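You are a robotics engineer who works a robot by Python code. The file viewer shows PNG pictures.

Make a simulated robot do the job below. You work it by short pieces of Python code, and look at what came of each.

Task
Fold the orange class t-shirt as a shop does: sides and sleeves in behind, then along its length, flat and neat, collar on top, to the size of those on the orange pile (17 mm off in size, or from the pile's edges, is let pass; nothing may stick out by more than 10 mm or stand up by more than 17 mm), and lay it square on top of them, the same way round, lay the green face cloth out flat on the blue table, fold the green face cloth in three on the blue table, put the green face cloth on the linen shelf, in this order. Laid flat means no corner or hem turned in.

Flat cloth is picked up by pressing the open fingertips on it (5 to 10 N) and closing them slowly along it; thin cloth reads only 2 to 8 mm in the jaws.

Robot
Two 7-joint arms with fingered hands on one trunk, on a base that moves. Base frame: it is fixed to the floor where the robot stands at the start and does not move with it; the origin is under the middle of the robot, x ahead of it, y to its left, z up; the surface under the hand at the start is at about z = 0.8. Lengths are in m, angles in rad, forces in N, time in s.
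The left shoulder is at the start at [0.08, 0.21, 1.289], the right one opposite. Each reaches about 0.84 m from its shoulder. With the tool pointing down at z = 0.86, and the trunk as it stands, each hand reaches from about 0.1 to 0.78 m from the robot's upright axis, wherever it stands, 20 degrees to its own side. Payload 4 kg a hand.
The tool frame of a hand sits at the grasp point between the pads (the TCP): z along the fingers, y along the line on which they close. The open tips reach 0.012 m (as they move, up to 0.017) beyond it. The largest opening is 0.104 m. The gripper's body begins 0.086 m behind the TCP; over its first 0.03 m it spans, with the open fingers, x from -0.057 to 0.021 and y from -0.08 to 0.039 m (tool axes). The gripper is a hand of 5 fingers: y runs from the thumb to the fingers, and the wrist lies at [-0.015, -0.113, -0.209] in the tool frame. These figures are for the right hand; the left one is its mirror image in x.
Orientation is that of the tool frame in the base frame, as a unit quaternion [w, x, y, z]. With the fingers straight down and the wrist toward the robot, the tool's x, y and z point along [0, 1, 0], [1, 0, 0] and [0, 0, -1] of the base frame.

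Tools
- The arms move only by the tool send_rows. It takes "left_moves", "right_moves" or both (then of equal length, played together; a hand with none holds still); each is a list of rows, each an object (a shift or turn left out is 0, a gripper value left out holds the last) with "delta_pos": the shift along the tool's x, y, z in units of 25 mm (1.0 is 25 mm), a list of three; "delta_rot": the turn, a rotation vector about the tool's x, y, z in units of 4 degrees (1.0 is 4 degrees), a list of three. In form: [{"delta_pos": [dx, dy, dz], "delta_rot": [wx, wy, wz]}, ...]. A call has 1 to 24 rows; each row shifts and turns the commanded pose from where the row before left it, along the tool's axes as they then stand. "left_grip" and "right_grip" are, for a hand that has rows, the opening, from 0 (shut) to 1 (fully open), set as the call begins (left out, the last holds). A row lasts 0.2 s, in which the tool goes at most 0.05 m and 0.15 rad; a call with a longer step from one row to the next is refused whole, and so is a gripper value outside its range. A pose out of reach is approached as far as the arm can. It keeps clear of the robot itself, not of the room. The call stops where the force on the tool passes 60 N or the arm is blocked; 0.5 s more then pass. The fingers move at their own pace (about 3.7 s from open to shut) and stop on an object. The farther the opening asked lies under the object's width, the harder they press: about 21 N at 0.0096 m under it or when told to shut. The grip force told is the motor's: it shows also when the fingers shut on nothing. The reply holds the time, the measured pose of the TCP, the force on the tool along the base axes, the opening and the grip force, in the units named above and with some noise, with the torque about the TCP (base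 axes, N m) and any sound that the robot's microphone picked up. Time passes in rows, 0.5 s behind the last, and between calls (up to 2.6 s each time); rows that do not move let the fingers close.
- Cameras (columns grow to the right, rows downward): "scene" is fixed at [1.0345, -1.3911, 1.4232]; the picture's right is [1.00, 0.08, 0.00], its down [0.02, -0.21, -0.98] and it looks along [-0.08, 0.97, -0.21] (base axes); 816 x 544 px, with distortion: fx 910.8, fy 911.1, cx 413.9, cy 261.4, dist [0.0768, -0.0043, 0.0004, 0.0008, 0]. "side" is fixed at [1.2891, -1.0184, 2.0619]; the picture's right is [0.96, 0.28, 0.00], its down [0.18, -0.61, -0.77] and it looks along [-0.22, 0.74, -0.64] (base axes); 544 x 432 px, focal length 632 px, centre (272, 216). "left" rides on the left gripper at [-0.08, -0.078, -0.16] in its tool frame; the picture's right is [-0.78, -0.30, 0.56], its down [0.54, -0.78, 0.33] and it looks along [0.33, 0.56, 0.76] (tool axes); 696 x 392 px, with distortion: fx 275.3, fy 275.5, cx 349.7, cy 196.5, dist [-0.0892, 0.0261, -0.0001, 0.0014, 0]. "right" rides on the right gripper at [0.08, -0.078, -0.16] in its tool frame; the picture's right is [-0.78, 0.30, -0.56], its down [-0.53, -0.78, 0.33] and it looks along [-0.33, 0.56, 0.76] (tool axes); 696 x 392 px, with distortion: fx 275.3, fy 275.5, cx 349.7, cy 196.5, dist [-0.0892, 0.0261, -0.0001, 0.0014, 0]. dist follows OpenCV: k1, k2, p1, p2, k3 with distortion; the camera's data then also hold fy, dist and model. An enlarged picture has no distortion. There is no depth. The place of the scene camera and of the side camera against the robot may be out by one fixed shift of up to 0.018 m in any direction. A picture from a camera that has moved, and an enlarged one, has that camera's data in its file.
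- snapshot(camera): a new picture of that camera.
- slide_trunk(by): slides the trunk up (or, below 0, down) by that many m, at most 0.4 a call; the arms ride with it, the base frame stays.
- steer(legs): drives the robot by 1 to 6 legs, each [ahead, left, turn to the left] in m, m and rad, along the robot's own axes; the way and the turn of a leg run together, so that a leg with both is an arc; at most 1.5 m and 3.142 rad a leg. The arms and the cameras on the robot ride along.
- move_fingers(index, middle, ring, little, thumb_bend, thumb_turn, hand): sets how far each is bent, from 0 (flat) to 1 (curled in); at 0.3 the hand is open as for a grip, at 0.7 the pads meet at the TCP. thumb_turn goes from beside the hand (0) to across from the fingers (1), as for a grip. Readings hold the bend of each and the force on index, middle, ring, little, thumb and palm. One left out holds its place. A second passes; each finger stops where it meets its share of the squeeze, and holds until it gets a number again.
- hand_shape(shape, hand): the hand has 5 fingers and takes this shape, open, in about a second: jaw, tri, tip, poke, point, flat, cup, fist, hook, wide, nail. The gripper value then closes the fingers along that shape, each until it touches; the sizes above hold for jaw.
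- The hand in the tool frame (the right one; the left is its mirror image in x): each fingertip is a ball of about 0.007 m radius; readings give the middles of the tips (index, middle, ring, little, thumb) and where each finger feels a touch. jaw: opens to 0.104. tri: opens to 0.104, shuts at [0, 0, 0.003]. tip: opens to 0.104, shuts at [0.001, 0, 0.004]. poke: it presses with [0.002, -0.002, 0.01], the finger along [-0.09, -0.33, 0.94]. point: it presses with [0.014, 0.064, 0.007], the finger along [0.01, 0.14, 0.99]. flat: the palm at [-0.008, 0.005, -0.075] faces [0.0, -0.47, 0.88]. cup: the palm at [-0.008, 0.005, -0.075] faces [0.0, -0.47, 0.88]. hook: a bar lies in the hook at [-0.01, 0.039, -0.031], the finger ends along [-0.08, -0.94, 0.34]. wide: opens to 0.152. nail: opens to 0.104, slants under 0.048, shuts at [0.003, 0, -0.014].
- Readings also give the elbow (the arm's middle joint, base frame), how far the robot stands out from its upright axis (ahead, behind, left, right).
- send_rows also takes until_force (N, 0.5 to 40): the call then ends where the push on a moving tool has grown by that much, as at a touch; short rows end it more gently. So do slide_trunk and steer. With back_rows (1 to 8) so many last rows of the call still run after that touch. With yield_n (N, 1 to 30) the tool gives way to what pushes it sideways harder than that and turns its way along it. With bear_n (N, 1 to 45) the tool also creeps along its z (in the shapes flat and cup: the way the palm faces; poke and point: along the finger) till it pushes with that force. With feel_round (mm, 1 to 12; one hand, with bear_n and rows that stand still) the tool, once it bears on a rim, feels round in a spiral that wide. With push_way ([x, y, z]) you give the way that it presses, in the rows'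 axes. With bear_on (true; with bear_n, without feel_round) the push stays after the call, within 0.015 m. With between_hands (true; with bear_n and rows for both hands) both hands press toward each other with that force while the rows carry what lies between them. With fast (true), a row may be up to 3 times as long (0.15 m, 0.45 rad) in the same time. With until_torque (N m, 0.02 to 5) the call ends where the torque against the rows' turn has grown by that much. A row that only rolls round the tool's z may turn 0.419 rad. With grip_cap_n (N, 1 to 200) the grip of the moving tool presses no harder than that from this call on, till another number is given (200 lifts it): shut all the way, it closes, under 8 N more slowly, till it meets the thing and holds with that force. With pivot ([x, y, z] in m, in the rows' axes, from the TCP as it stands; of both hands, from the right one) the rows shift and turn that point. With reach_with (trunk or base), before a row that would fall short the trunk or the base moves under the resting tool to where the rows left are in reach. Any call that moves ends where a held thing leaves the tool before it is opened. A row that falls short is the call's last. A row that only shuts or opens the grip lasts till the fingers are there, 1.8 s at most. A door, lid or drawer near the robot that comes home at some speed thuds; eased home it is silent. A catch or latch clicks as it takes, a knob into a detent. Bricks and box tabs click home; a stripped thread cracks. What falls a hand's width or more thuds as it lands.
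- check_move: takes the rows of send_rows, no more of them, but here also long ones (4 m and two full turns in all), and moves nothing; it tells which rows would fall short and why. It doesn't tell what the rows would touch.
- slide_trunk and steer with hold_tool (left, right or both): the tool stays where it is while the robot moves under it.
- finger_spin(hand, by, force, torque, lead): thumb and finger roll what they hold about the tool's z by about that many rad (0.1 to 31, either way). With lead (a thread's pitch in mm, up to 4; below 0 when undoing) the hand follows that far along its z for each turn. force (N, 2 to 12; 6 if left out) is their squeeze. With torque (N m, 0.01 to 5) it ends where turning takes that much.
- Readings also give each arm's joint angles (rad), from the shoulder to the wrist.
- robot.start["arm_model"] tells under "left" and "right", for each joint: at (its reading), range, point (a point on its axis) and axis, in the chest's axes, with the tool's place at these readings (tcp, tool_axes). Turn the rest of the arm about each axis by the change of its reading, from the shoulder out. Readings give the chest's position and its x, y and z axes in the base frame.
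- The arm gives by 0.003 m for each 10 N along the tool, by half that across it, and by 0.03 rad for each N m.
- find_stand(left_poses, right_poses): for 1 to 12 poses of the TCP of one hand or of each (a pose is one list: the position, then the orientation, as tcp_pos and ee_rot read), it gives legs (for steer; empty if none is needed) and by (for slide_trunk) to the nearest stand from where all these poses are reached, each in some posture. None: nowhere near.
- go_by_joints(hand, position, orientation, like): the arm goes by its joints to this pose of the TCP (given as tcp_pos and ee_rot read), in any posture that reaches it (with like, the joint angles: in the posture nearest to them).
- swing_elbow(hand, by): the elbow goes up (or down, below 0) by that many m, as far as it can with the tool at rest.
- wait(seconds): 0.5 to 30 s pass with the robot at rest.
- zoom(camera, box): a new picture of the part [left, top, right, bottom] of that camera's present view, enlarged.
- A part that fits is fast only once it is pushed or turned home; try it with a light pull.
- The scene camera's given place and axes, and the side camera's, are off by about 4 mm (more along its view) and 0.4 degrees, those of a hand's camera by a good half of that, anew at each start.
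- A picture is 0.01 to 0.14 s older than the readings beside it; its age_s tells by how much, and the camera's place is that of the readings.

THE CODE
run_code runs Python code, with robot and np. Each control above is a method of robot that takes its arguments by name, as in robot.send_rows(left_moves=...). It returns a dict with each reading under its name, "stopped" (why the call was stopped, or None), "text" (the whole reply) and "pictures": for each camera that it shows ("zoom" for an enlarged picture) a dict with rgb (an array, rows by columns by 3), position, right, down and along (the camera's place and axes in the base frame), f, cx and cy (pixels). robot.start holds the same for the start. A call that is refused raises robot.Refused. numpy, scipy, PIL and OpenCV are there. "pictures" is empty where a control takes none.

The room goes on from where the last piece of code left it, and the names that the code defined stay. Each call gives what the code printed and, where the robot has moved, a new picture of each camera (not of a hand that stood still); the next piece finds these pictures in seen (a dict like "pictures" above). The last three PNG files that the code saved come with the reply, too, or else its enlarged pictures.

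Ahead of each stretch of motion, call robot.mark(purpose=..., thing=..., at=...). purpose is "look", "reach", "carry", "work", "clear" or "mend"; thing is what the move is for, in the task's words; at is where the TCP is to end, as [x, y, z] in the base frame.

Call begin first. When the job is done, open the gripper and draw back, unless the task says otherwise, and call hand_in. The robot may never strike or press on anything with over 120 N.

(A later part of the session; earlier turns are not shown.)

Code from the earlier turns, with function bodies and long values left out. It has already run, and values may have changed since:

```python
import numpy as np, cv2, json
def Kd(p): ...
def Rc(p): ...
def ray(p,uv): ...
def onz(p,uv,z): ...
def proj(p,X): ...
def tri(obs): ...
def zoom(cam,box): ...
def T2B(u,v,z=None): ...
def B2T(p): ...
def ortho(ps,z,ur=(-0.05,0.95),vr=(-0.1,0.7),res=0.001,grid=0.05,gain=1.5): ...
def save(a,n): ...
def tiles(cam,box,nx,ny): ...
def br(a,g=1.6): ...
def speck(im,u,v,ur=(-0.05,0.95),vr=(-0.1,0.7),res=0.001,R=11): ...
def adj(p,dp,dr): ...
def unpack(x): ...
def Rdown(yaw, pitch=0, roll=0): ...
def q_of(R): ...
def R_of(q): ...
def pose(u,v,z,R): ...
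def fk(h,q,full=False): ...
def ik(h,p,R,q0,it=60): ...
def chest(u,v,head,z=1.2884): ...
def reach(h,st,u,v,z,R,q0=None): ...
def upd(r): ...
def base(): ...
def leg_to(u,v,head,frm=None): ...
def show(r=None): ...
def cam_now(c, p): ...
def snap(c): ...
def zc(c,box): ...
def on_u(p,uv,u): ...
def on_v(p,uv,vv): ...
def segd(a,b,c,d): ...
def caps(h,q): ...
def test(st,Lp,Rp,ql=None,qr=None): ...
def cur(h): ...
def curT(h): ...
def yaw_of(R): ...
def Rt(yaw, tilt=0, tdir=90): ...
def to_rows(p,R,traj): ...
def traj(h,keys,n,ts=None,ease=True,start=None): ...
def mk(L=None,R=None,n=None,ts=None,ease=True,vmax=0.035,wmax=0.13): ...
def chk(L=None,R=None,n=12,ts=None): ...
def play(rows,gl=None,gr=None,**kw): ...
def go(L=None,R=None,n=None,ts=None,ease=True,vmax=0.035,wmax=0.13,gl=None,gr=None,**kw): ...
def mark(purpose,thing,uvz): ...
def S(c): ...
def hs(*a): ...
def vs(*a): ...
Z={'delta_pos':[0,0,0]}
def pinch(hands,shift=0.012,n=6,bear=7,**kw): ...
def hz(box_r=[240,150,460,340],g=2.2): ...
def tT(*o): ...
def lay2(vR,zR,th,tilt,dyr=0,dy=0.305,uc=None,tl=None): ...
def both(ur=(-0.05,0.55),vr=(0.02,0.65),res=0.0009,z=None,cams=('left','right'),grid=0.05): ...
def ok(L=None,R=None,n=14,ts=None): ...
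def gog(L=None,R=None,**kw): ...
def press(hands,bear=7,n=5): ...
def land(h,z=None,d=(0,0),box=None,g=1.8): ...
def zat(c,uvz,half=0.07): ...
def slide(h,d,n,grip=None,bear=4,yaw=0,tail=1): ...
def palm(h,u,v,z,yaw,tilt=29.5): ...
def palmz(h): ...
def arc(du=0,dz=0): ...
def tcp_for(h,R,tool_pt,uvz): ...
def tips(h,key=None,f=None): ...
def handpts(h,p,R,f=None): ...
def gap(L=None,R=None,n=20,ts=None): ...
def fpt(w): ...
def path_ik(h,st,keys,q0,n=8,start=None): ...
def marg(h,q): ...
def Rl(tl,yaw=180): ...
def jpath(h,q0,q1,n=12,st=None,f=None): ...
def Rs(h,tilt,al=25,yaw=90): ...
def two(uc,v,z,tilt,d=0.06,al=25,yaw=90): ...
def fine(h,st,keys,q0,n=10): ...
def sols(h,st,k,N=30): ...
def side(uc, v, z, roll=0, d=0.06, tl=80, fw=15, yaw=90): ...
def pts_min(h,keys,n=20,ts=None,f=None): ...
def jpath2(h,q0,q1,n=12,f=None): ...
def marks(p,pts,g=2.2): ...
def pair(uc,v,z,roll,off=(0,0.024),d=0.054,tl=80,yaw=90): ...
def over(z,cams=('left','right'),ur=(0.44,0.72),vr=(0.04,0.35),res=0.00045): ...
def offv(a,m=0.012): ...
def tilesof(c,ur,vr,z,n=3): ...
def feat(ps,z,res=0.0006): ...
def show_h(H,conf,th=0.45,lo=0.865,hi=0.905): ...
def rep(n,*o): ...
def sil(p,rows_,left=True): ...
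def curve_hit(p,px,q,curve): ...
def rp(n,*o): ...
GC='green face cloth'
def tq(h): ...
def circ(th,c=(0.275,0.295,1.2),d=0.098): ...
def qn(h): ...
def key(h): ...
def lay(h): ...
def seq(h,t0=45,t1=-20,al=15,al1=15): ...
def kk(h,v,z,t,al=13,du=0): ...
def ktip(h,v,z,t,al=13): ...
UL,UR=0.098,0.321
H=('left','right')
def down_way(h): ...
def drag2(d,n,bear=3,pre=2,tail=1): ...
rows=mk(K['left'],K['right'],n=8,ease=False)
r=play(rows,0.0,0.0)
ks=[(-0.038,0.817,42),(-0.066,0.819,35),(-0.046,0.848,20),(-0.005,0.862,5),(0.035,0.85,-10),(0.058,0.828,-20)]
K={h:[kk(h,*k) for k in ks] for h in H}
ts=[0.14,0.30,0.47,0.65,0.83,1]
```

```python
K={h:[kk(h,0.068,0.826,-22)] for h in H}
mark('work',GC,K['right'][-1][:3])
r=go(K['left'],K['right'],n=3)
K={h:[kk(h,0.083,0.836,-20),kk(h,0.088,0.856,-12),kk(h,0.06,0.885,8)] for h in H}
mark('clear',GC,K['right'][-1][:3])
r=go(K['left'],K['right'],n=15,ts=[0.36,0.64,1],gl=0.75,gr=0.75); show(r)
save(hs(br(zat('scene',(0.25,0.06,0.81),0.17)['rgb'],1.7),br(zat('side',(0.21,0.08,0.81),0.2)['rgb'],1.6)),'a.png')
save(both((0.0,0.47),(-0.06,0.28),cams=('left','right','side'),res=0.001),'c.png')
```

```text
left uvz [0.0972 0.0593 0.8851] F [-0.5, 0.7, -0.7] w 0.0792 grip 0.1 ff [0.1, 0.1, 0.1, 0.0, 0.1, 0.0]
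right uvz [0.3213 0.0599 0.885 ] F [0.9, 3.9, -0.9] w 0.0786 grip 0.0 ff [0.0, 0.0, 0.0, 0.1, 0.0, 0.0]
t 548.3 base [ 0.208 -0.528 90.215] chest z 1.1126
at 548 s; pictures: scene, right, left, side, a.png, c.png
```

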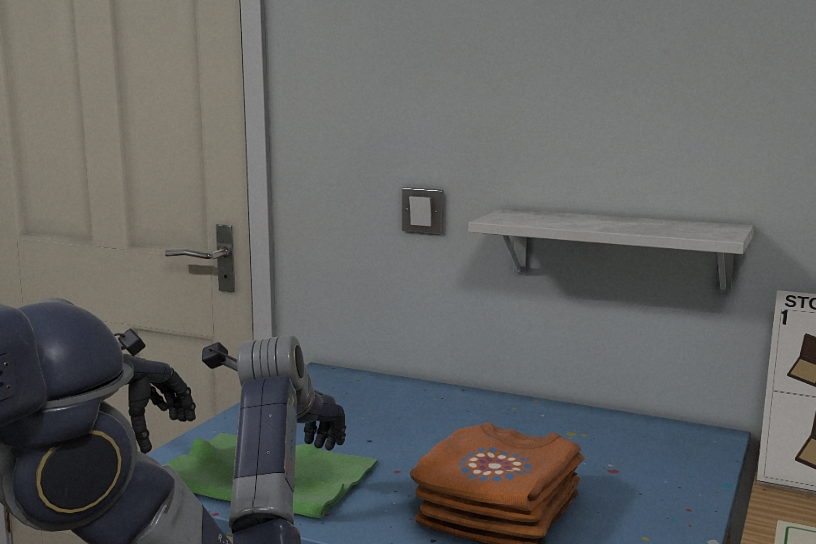

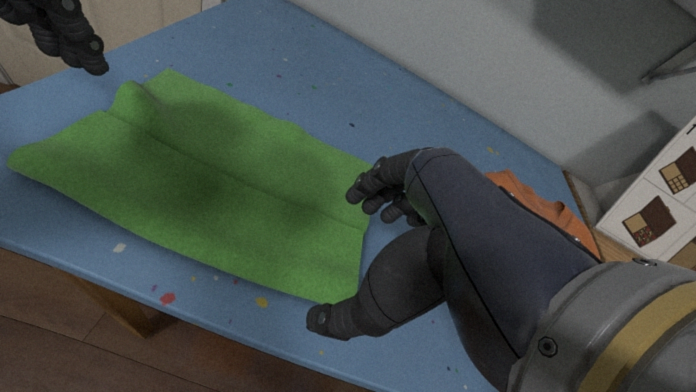

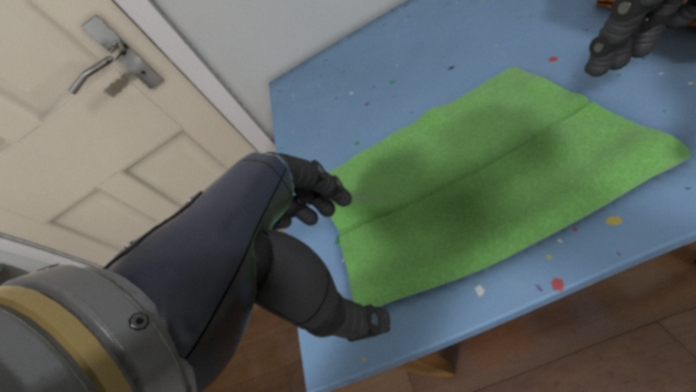

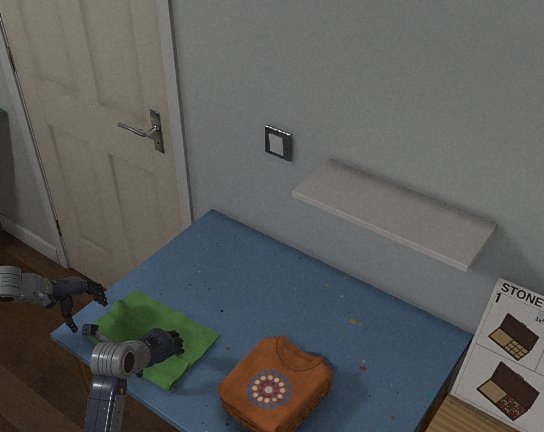

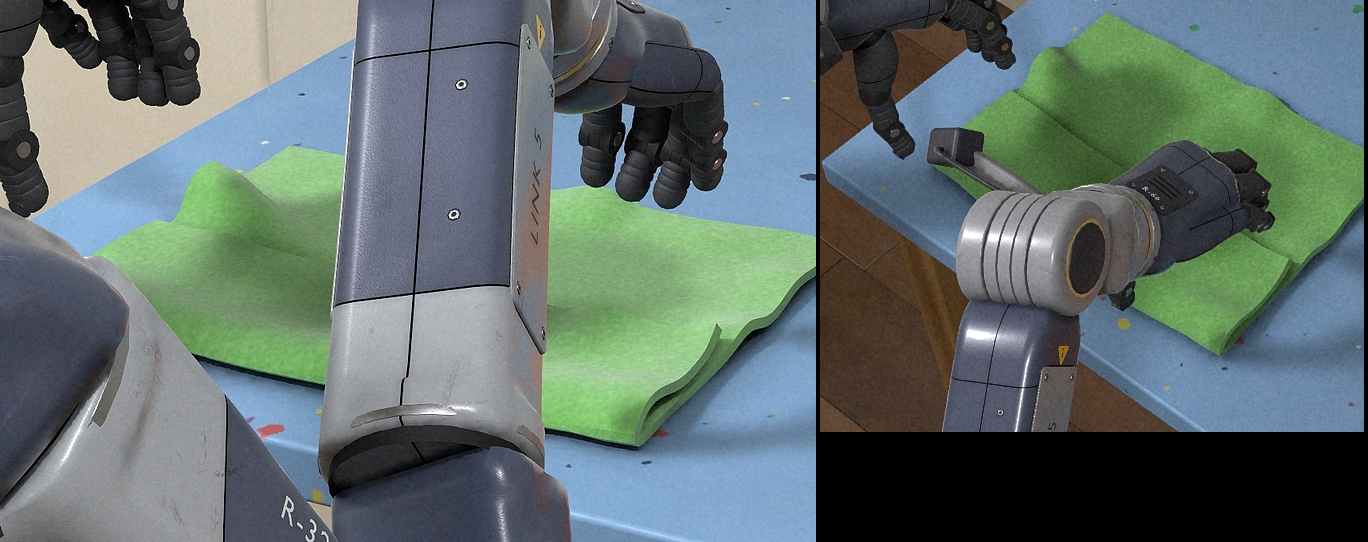

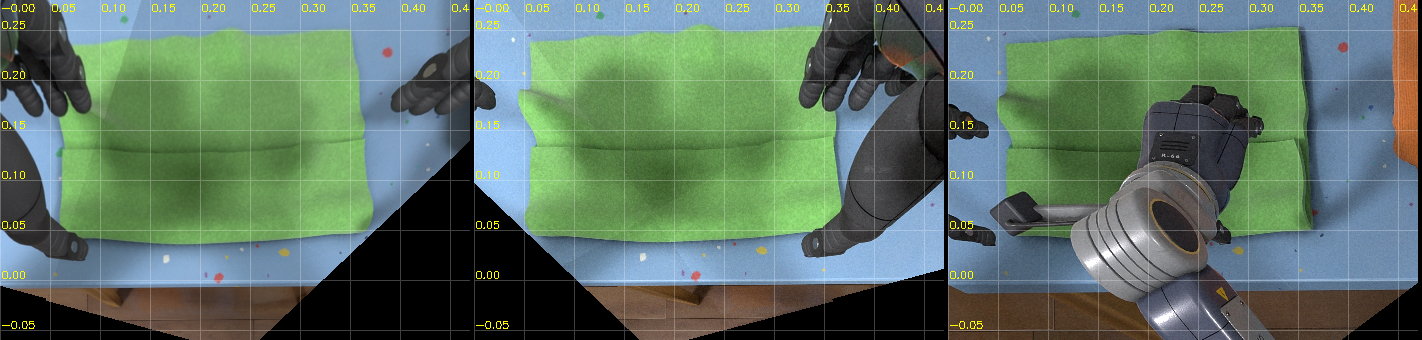

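```python
def way_mid(t): 
    w=np.array([0,-np.sin(np.radians(t)),np.cos(np.radians(t))]); return [float(x) for x in w]
V0={'left':0.089,'right':0.093}
K={h:[ktip(h,V0[h]+0.002,0.85,2),ktip(h,V0[h],0.820,0)] for h in H}
mark('reach',GC,K['right'][-1][:3])
gog(K['left'],K['right'],vmax=0.02,wmax=0.1)
r=upd(robot.send_rows(left_moves=[Z]*4,right_moves=[Z]*4,bear_n=3.5)); show(r)
zt={h:tips(h)[1][2] for h in H}; print(zt)
K={h:[ktip(h,0.06,zt[h],10)] for h in H}
mark('work',GC,K['right'][-1][:3])
r=play(mk(K['left'],K['right'],n=5),bear_n=3.5,push_way=way_mid(5)); show(r)
print(tips('left'),tips('right'))
save(hs(br(zat('scene',(0.25,0.06,0.81),0.17)['rgb'],1.7),br(zat('side',(0.21,0.08,0.81),0.2)['rgb'],1.6)),'a.png')
save(both((0.0,0.47),(-0.06,0.28),cams=('left','right','side'),res=0.001),'c.png')
```

```text
left uvz [0.0988 0.0433 0.8246] F [-0.9, 0.8, -0.4] w 0.0792 grip 0.1 ff [0.0, 0.0, 0.1, 0.0, 0.0, 0.0]
right uvz [0.3208 0.046  0.8255] F [1.0, 0.3, 0.0] w 0.0786 grip 0.0 ff [0.0, 0.1, 0.0, 0.0, 0.0, 0.1]
t 549.7 base [ 0.208 -0.528 90.215] chest z 1.1117
left uvz [0.0991 0.0435 0.8212] F [-1.8, 0.2, 2.5] w 0.0795 grip 0.1 ff [0.0, 0.0, 0.1, 0.0, 0.0, 0.0]
right uvz [0.3198 0.0463 0.8224] F [0.1, 0.8, 2.9] w 0.0786 grip 0.2 ff [0.1, 0.0, 0.0, 0.0, 0.0, 0.1]
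t 550.8 base [ 0.208 -0.528 90.215] chest z 1.1117
{'left': np.float64(0.8152774628004998), 'right': np.float64(0.816251188242026)}
left uvz [0.0985 0.0137 0.8128] F [-1.8, -1.0, 1.6] w 0.0789 grip 0.1 ff [0.0, 0.0, 0.0, 0.0, 0.0, 0.1]
right uvz [0.3211 0.012  0.814 ] F [2.5, 1.8, 0.9] w 0.0782 grip 0.0 ff [0.1, 0.0, 0.1, 0.0, 0.0, 0.0]
t 552.2 base [ 0.209 -0.528 90.215] chest z 1.1117
[[ 0.1059  0.0601  0.8191]
 [ 0.0884  0.06    0.8153]
 [ 0.072   0.0612  0.8149]
 [ 0.0532  0.0609  0.8251]
 [ 0.0995 -0.0322  0.8015]] [[ 0.3142  0.0577  0.8189]
 [ 0.3308  0.058   0.8159]
 [ 0.3481  0.06    0.8158]
 [ 0.3662  0.058   0.8254]
 [ 0.3202 -0.0337  0.8024]]
at 552 s; pictures: scene, right, left, side, a.png, c.png
```

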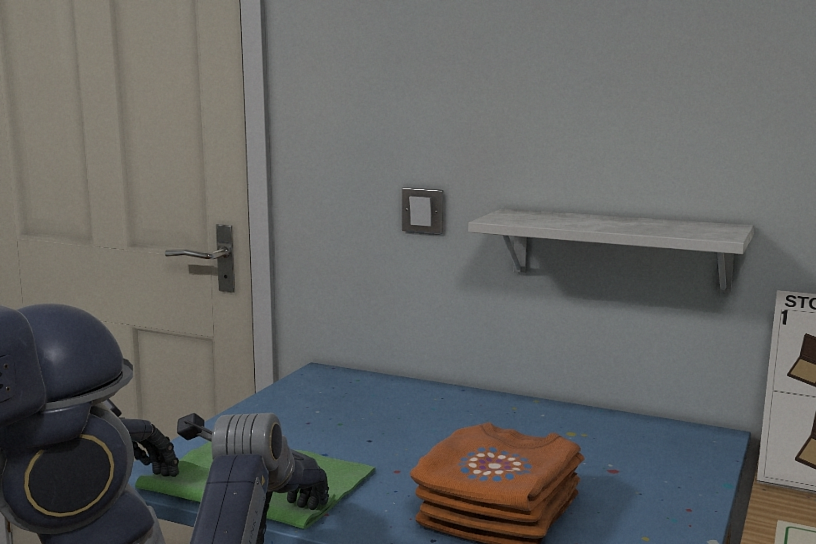

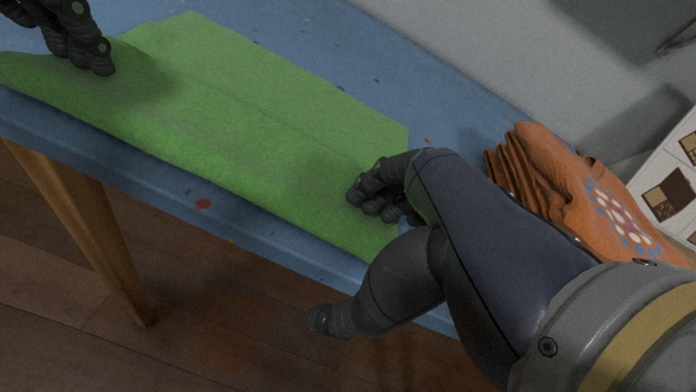

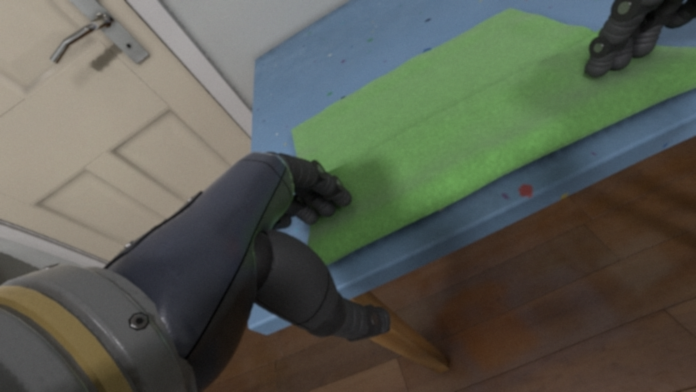

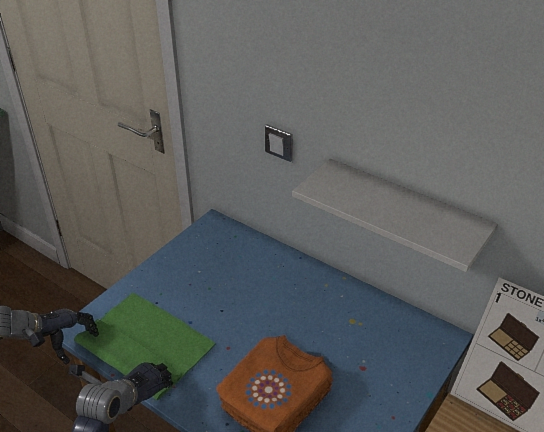

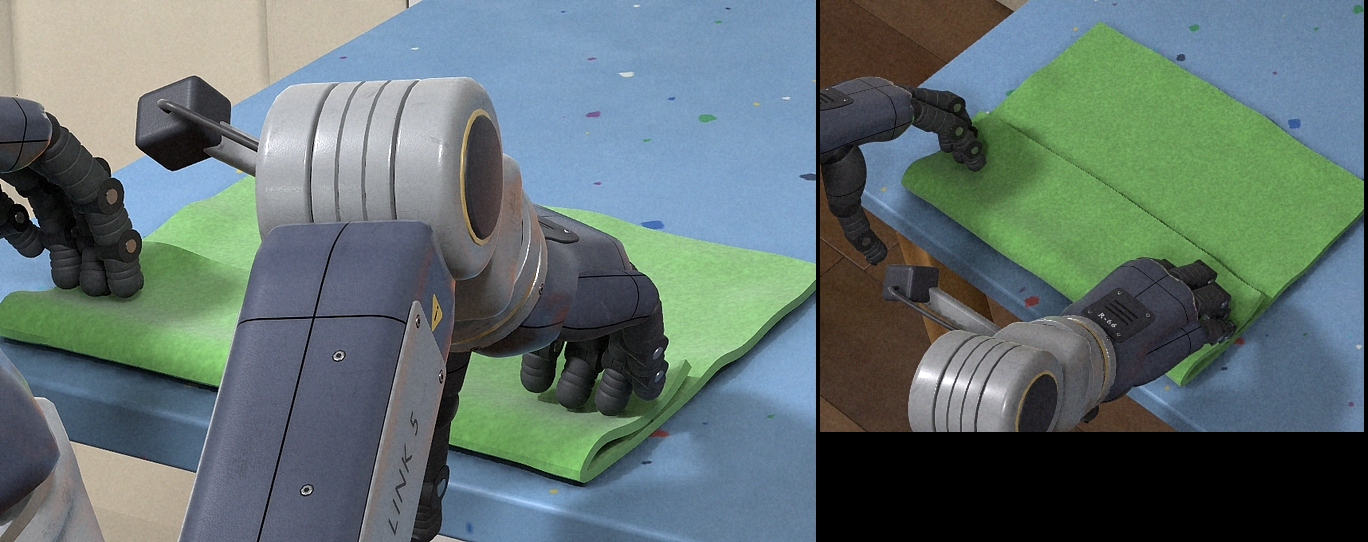

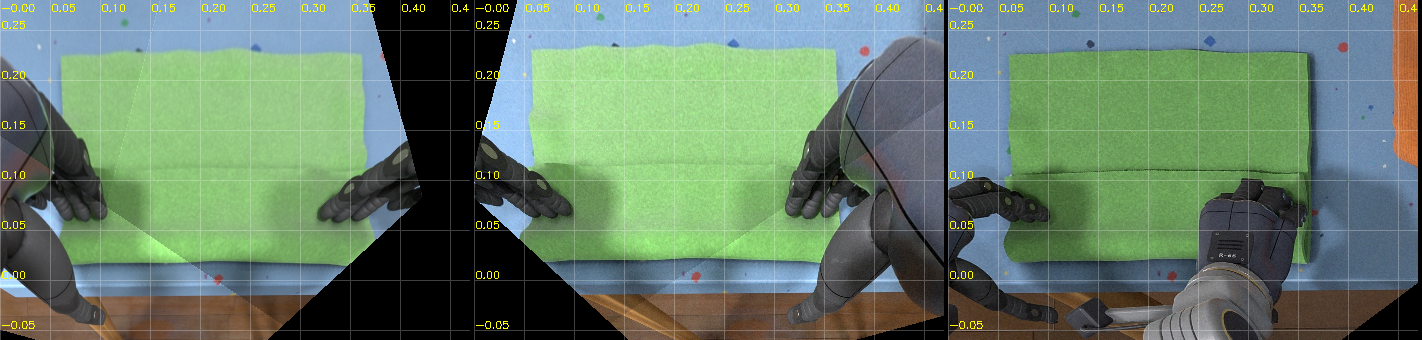

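```python
K={h:[ktip(h,0.033,zt[h],28),ktip(h,0.007,zt[h],45)] for h in H}
mark('work',GC,K['right'][-1][:3])
assert ok(K['left'],K['right'])
r=play(mk(K['left'],K['right'],n=10),bear_n=3.0,push_way=way_mid(27)); show(r)
print(tips('left'),tips('right'))
pL=snap('left');pR=snap('right');pS=zat('scene',(0.25,0.0,0.8),0.16);pD=zat('side',(0.21,0.05,0.81),0.22)
save(hs(br(pS['rgb'],1.7),br(pD['rgb'],1.6)),'a.png')
save(hs(br(pL['rgb'],1.4),br(pR['rgb'],1.7)),'b.png')
save(both((0.0,0.47),(-0.08,0.26),cams=('side',),res=0.0007),'c.png')
```

```text
left uvz [ 0.098  -0.0282  0.7865] F [1.3, 0.3, 1.2] w 0.0802 grip 0.1 ff [0.1, 0.0, 0.0, 0.0, 0.1, 0.0]
right uvz [ 0.3211 -0.0283  0.7878] F [-0.2, 2.6, 1.3] w 0.0782 grip 0.1 ff [0.0, 0.0, 0.0, 0.0, 0.1, 0.0]
t 554.7 base [ 0.209 -0.528 90.215] chest z 1.1117
[[ 0.1054  0.0065  0.8181]
 [ 0.0889  0.0104  0.8153]
 [ 0.0707  0.0086  0.8147]
 [ 0.0525  0.0038  0.8232]
 [ 0.099  -0.0595  0.7512]] [[ 0.3142  0.0067  0.8175]
 [ 0.3307  0.0087  0.8153]
 [ 0.348   0.0104  0.8163]
 [ 0.3661  0.0033  0.8232]
 [ 0.3203 -0.0595  0.7525]]
at 555 s; pictures: scene, right, left, side, a.png, b.png, c.png
```

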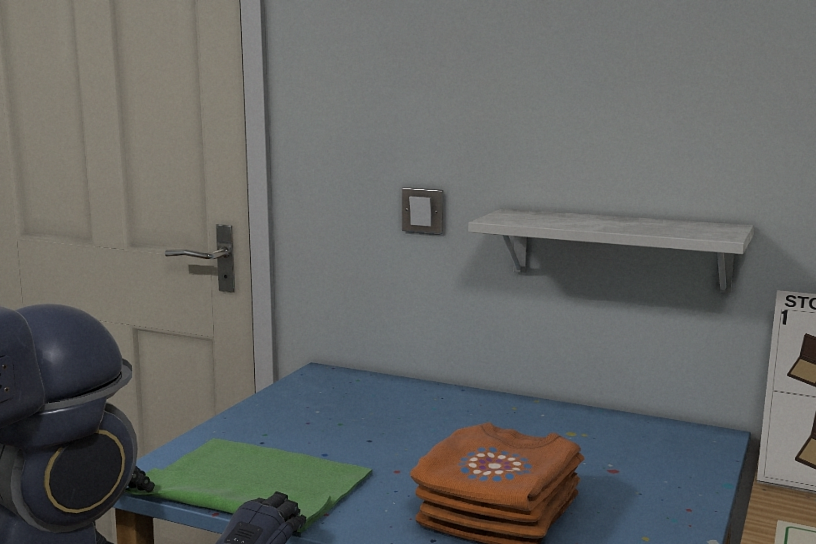

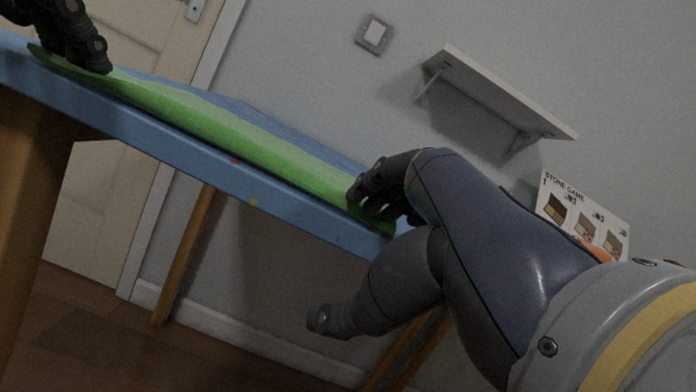

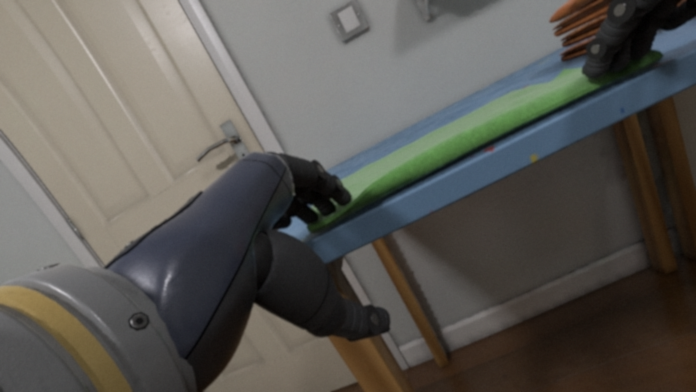

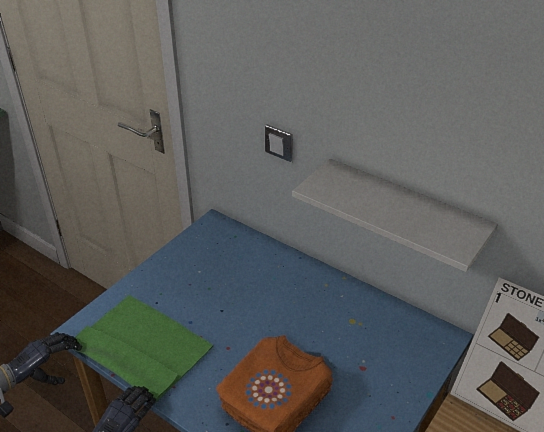

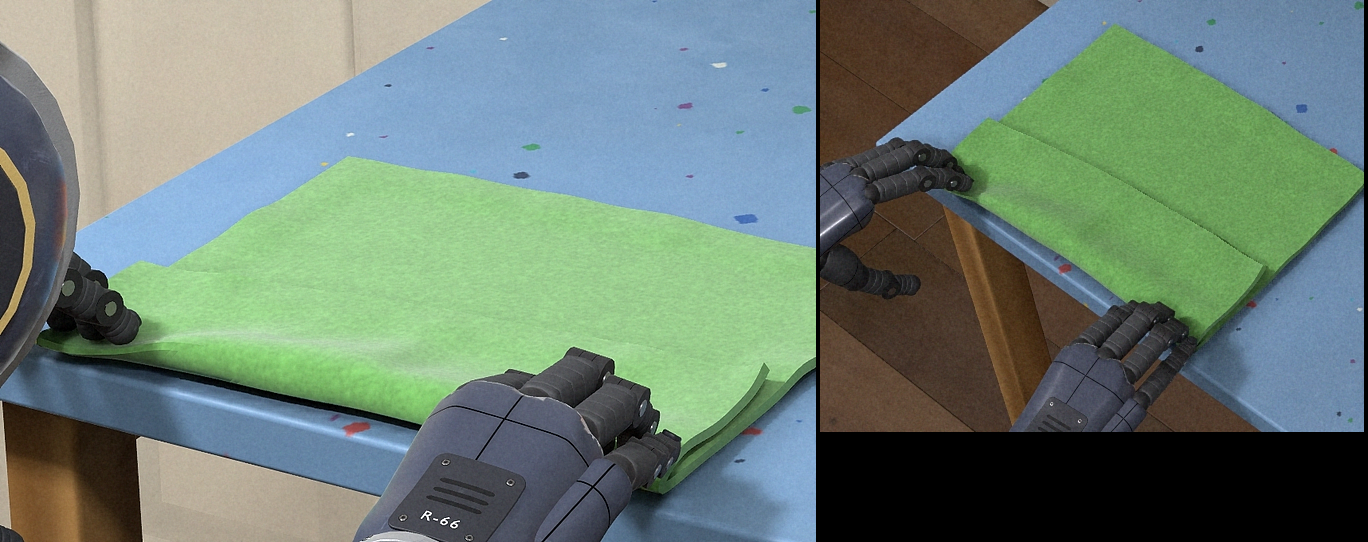

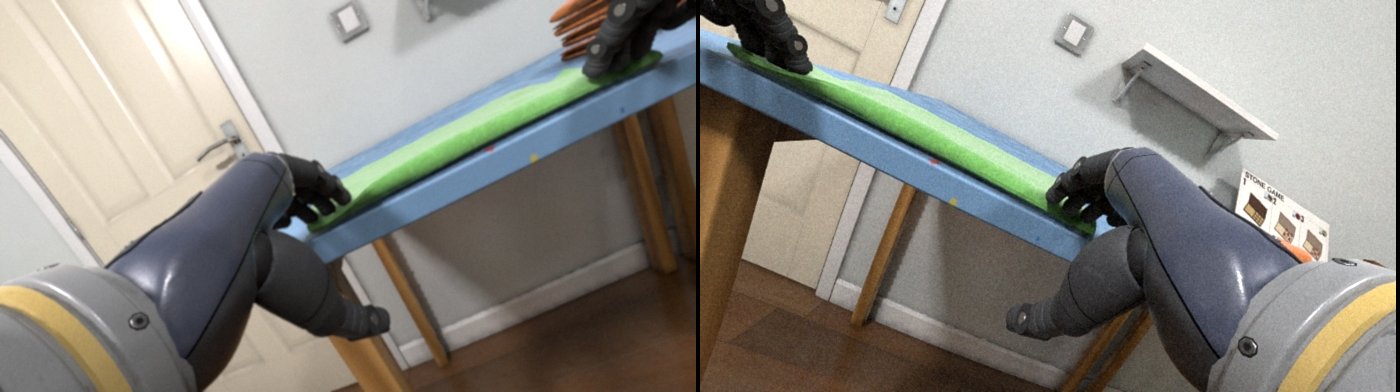

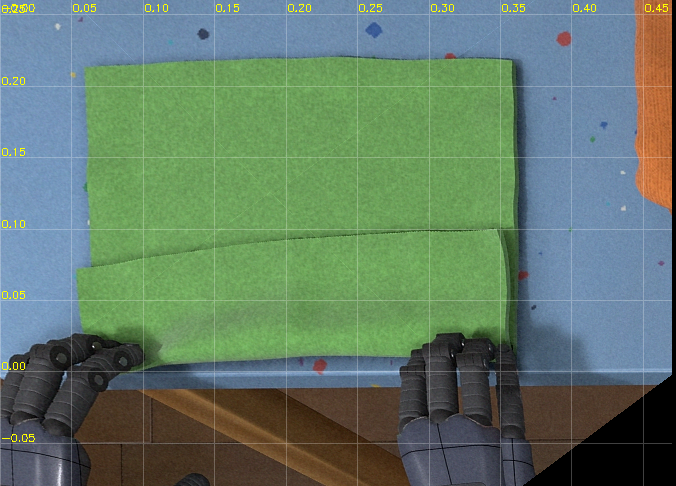

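```python
def sh(h,dv=0,dz=0,du=0): 
    k=key(h); return (k[0]+du,k[1]+dv,k[2]+dz,k[3])
mark('mend',GC,sh('left',0.02)[:3])
r=go([sh('left',0.02,0.001)],[sh('right',0.02,0.001)],n=5); show(r)
print(tips('left')[:3],tips('right')[:3])
pS=zat('scene',(0.25,0.03,0.8),0.17);pD=zat('side',(0.21,0.05,0.81),0.22)
save(hs(br(pS['rgb'],1.7),br(pD['rgb'],1.6)),'a.png')
save(both((0.0,0.47),(-0.08,0.28),cams=('side',),res=0.0007),'c.png')
```

```text
left uvz [ 0.0974 -0.0079  0.7876] F [-2.0, 1.5, 2.1] w 0.079 grip 0.0 ff [0.1, 0.0, 0.0, 0.1, 0.0, 0.1]
right uvz [ 0.3213 -0.0083  0.7894] F [0.9, 0.3, -0.6] w 0.0782 grip 0.1 ff [0.0, 0.0, 0.1, 0.0, 0.1, 0.0]
t 556.2 base [ 0.208 -0.528 90.215] chest z 1.1122
[[0.1045 0.0261 0.8189]
 [0.0879 0.0285 0.8151]
 [0.0699 0.0301 0.8156]] [[0.3144 0.0265 0.8194]
 [0.3309 0.0285 0.8171]
 [0.3482 0.0303 0.8181]]
at 556 s; pictures: scene, right, left, side, a.png, c.png
```

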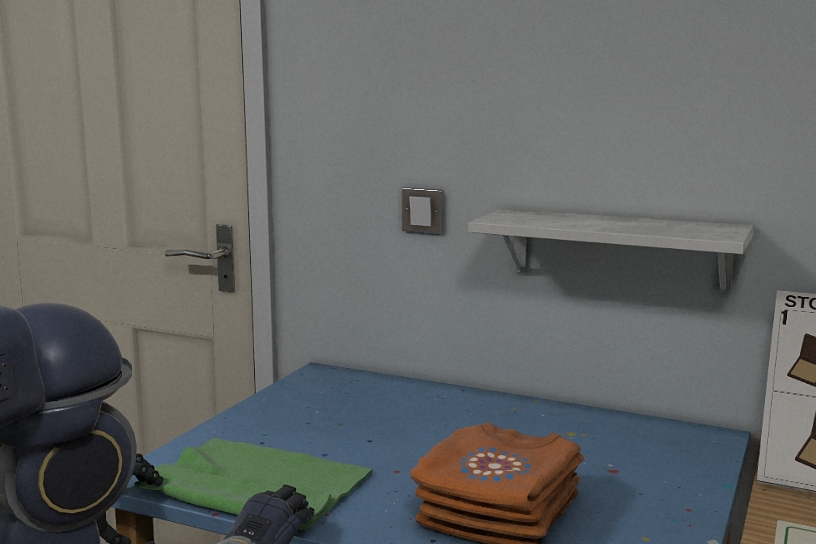

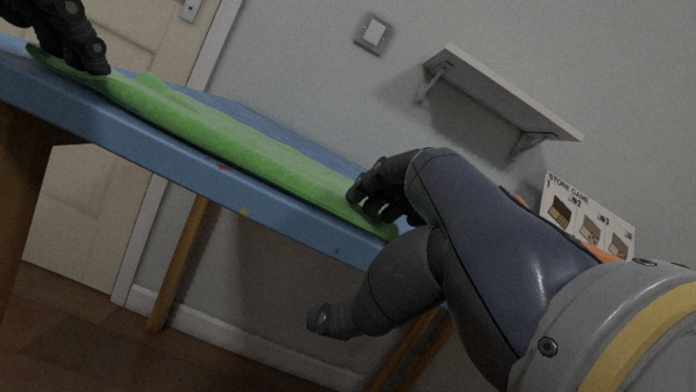

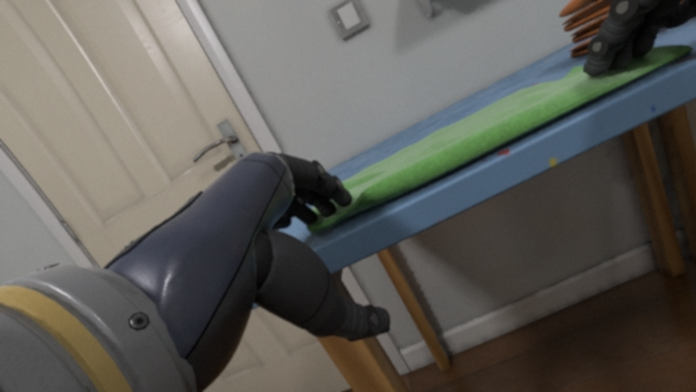

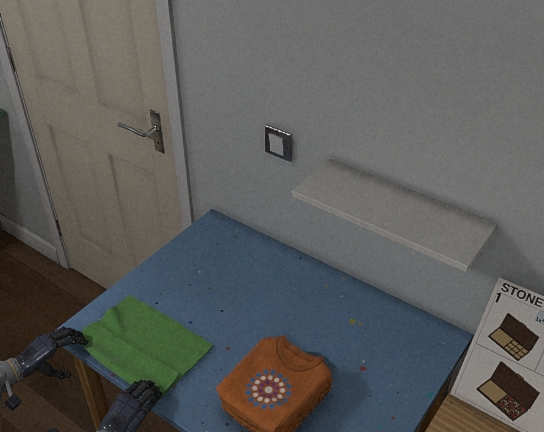

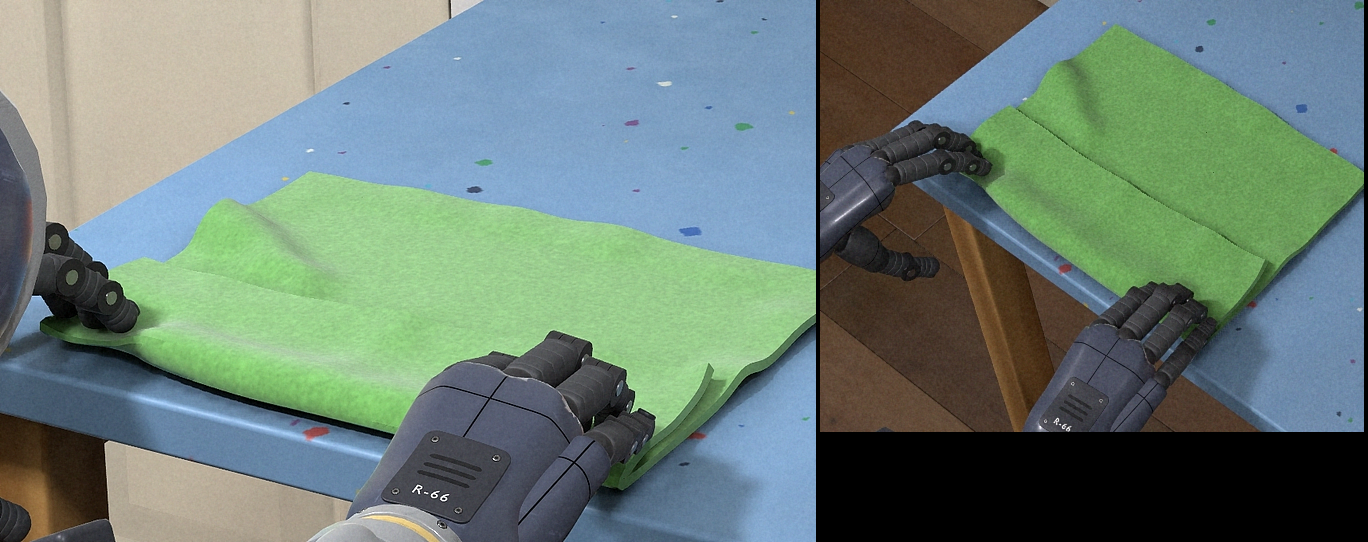

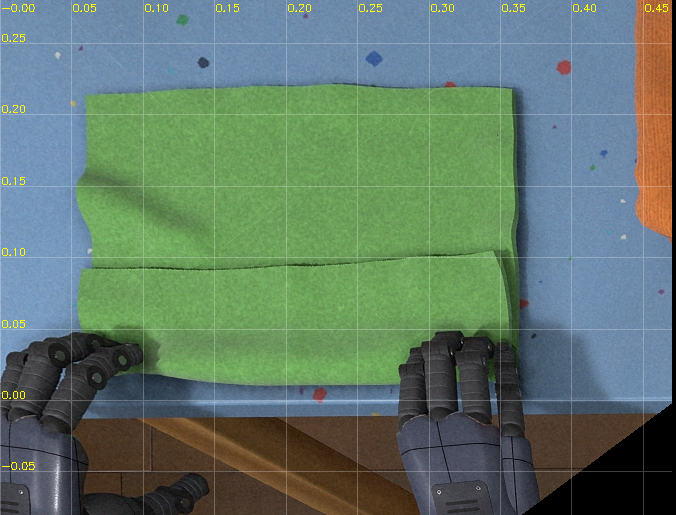

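```python
K={'left':[ktip('left',0.031,0.8183,44),ktip('left',0.048,0.8183,40),ktip('left',0.064,0.8183,36)],
   'right':[ktip('right',0.031,0.8185,44),ktip('right',0.045,0.8185,40),ktip('right',0.058,0.8185,36)]}
for h in H: print(tips(h,K[h][-1]))
mark('mend',GC,K['left'][-1][:3])
r=go(K['left'],K['right'],n=8,ts=[0.2,0.6,1]); show(r)
print(tips('left')[:3],tips('right')[:3])
pS=zat('scene',(0.25,0.03,0.8),0.17);pD=zat('side',(0.21,0.05,0.81),0.22)
save(hs(br(pS['rgb'],1.7),br(pD['rgb'],1.6)),'a.png')
save(both((0.0,0.47),(-0.08,0.28),cams=('side',),res=0.0007),'c.png')
```

```text
[[ 0.105   0.0622  0.8224]
 [ 0.0883  0.064   0.8183]
 [ 0.0703  0.0657  0.8186]
 [ 0.0525  0.0609  0.8282]
 [ 0.0991 -0.0124  0.7664]]
[[ 0.3142  0.0564  0.821 ]
 [ 0.3307  0.058   0.8185]
 [ 0.3481  0.0598  0.8192]
 [ 0.3662  0.0538  0.827 ]
 [ 0.32   -0.0187  0.7665]]
left uvz [0.0984 0.0245 0.7964] F [-1.5, 0.3, 0.4] w 0.0792 grip 0.1 ff [0.0, 0.0, 0.0, 0.0, 0.1, 0.0]
right uvz [0.3213 0.0174 0.7964] F [1.1, 1.7, 0.2] w 0.0782 grip 0.0 ff [0.0, 0.1, 0.0, 0.0, 0.1, 0.0]
t 558.4 base [ 0.208 -0.528 90.215] chest z 1.1122
[[0.1053 0.0628 0.8222]
 [0.0887 0.0646 0.8181]
 [0.0707 0.0662 0.8184]] [[0.3144 0.0565 0.8205]
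 [0.3309 0.0581 0.818 ]
 [0.3483 0.0599 0.8187]]
at 558 s; pictures: scene, right, left, side, a.png, c.png
```

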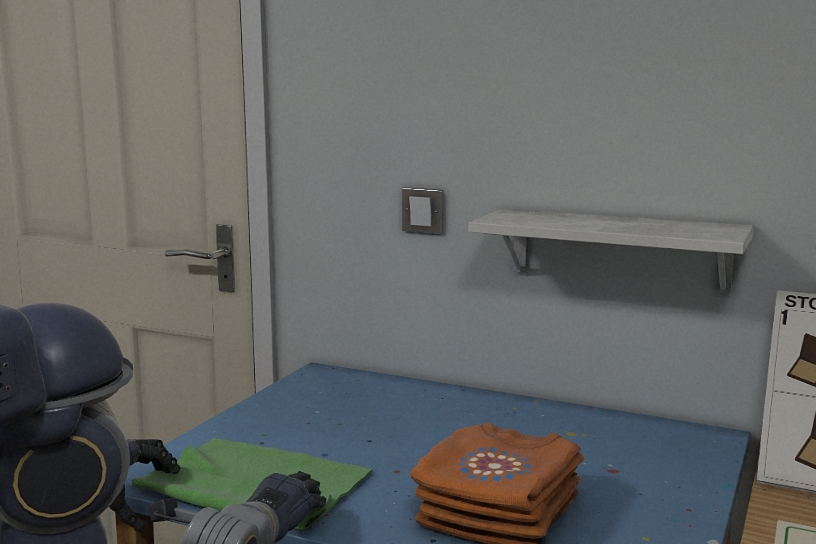

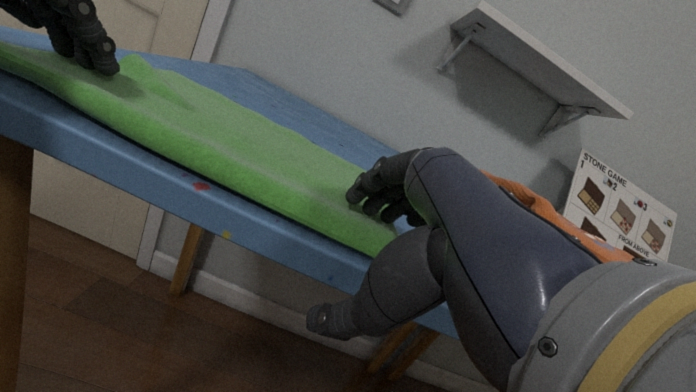

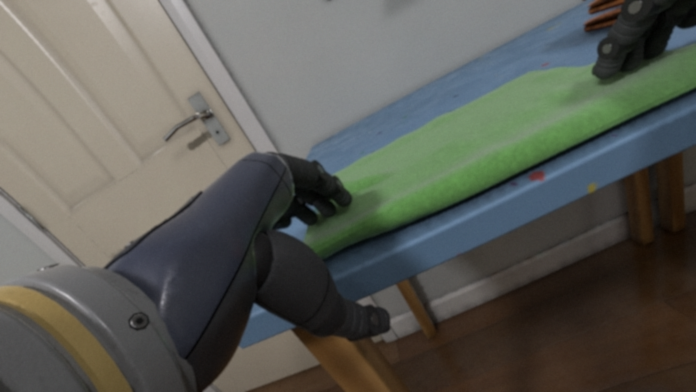

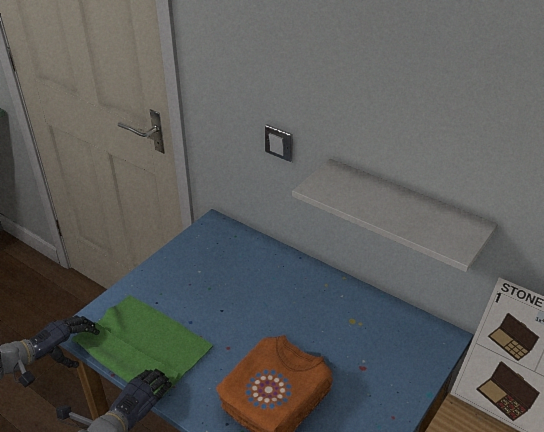

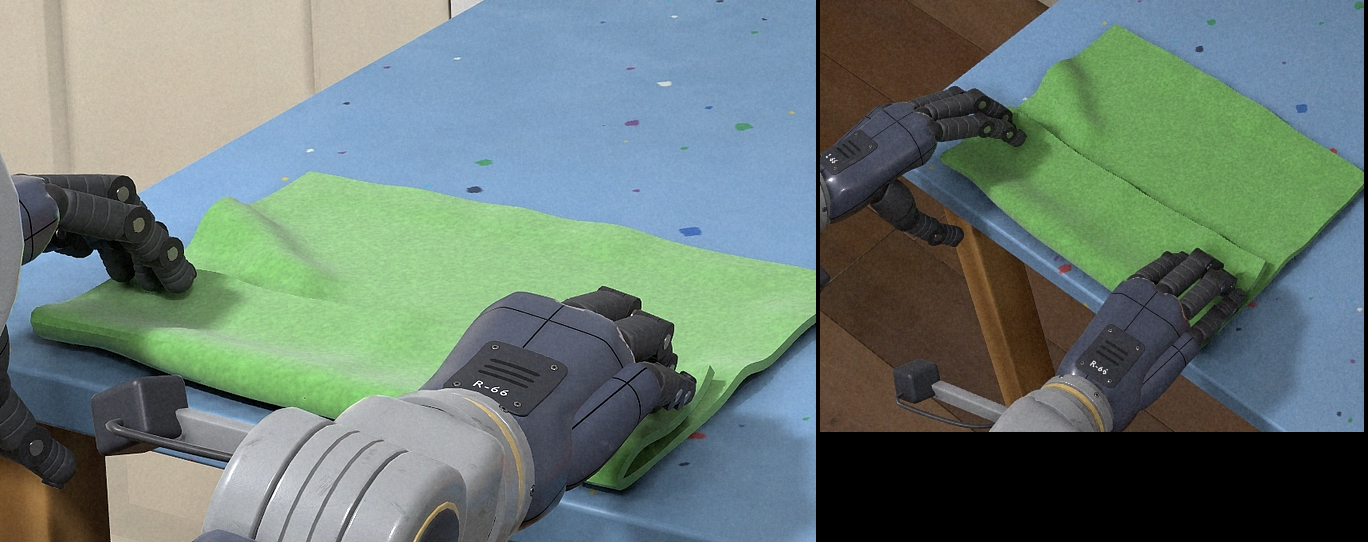

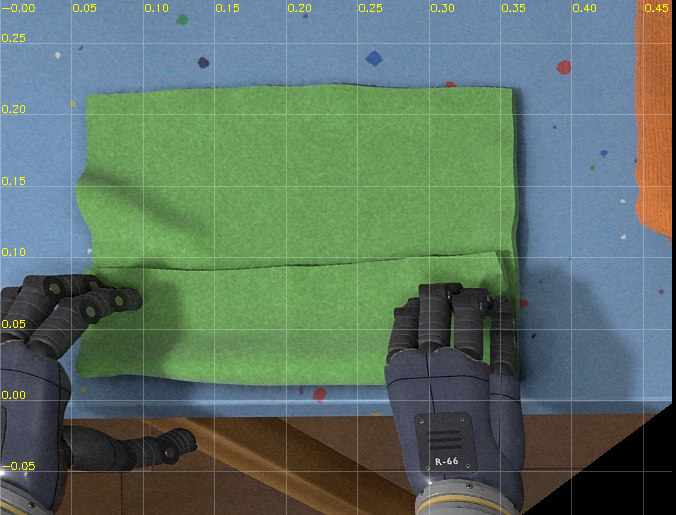

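```python
mark('work',GC,sh('right',-0.05)[:3])
drag2({'left':(0,-0.053),'right':(0,-0.050)},8,bear=7,pre=4)
print(tips('left'),tips('right'))
pL=snap('left');pR=snap('right');pS=zat('scene',(0.25,0.0,0.8),0.16);pD=zat('side',(0.21,0.05,0.81),0.22)
save(hs(br(pS['rgb'],1.7),br(pD['rgb'],1.6)),'a.png')
save(hs(br(pL['rgb'],1.4),br(pR['rgb'],1.7)),'b.png')
save(both((0.0,0.47),(-0.08,0.26),cams=('side',),res=0.0007),'c.png')
```

```text
left uvz [ 0.1005 -0.0296  0.789 ] F [-0.3, 5.2, 7.2] w 0.0784 grip 0.2 ff [0.0, 0.0, 0.0, 0.0, 0.0, 0.1]
right uvz [ 0.3192 -0.0325  0.789 ] F [1.7, 3.3, 6.7] w 0.0782 grip 0.0 ff [0.0, 0.0, 0.0, 0.0, 0.0, 0.1]
t 561.5 base [ 0.208 -0.528 90.215] chest z 1.1123
[[ 0.1077  0.0083  0.8132]
 [ 0.091   0.0101  0.8114]
 [ 0.0737  0.0106  0.8115]
 [ 0.0551  0.0069  0.8214]
 [ 0.1015 -0.0653  0.7581]] [[ 0.3129  0.0058  0.8144]
 [ 0.3288  0.0089  0.8127]
 [ 0.3453  0.0094  0.8117]
 [ 0.3642  0.0035  0.8199]
 [ 0.3183 -0.0683  0.7583]]
at 562 s; pictures: scene, right, left, side, a.png, b.png, c.png
```

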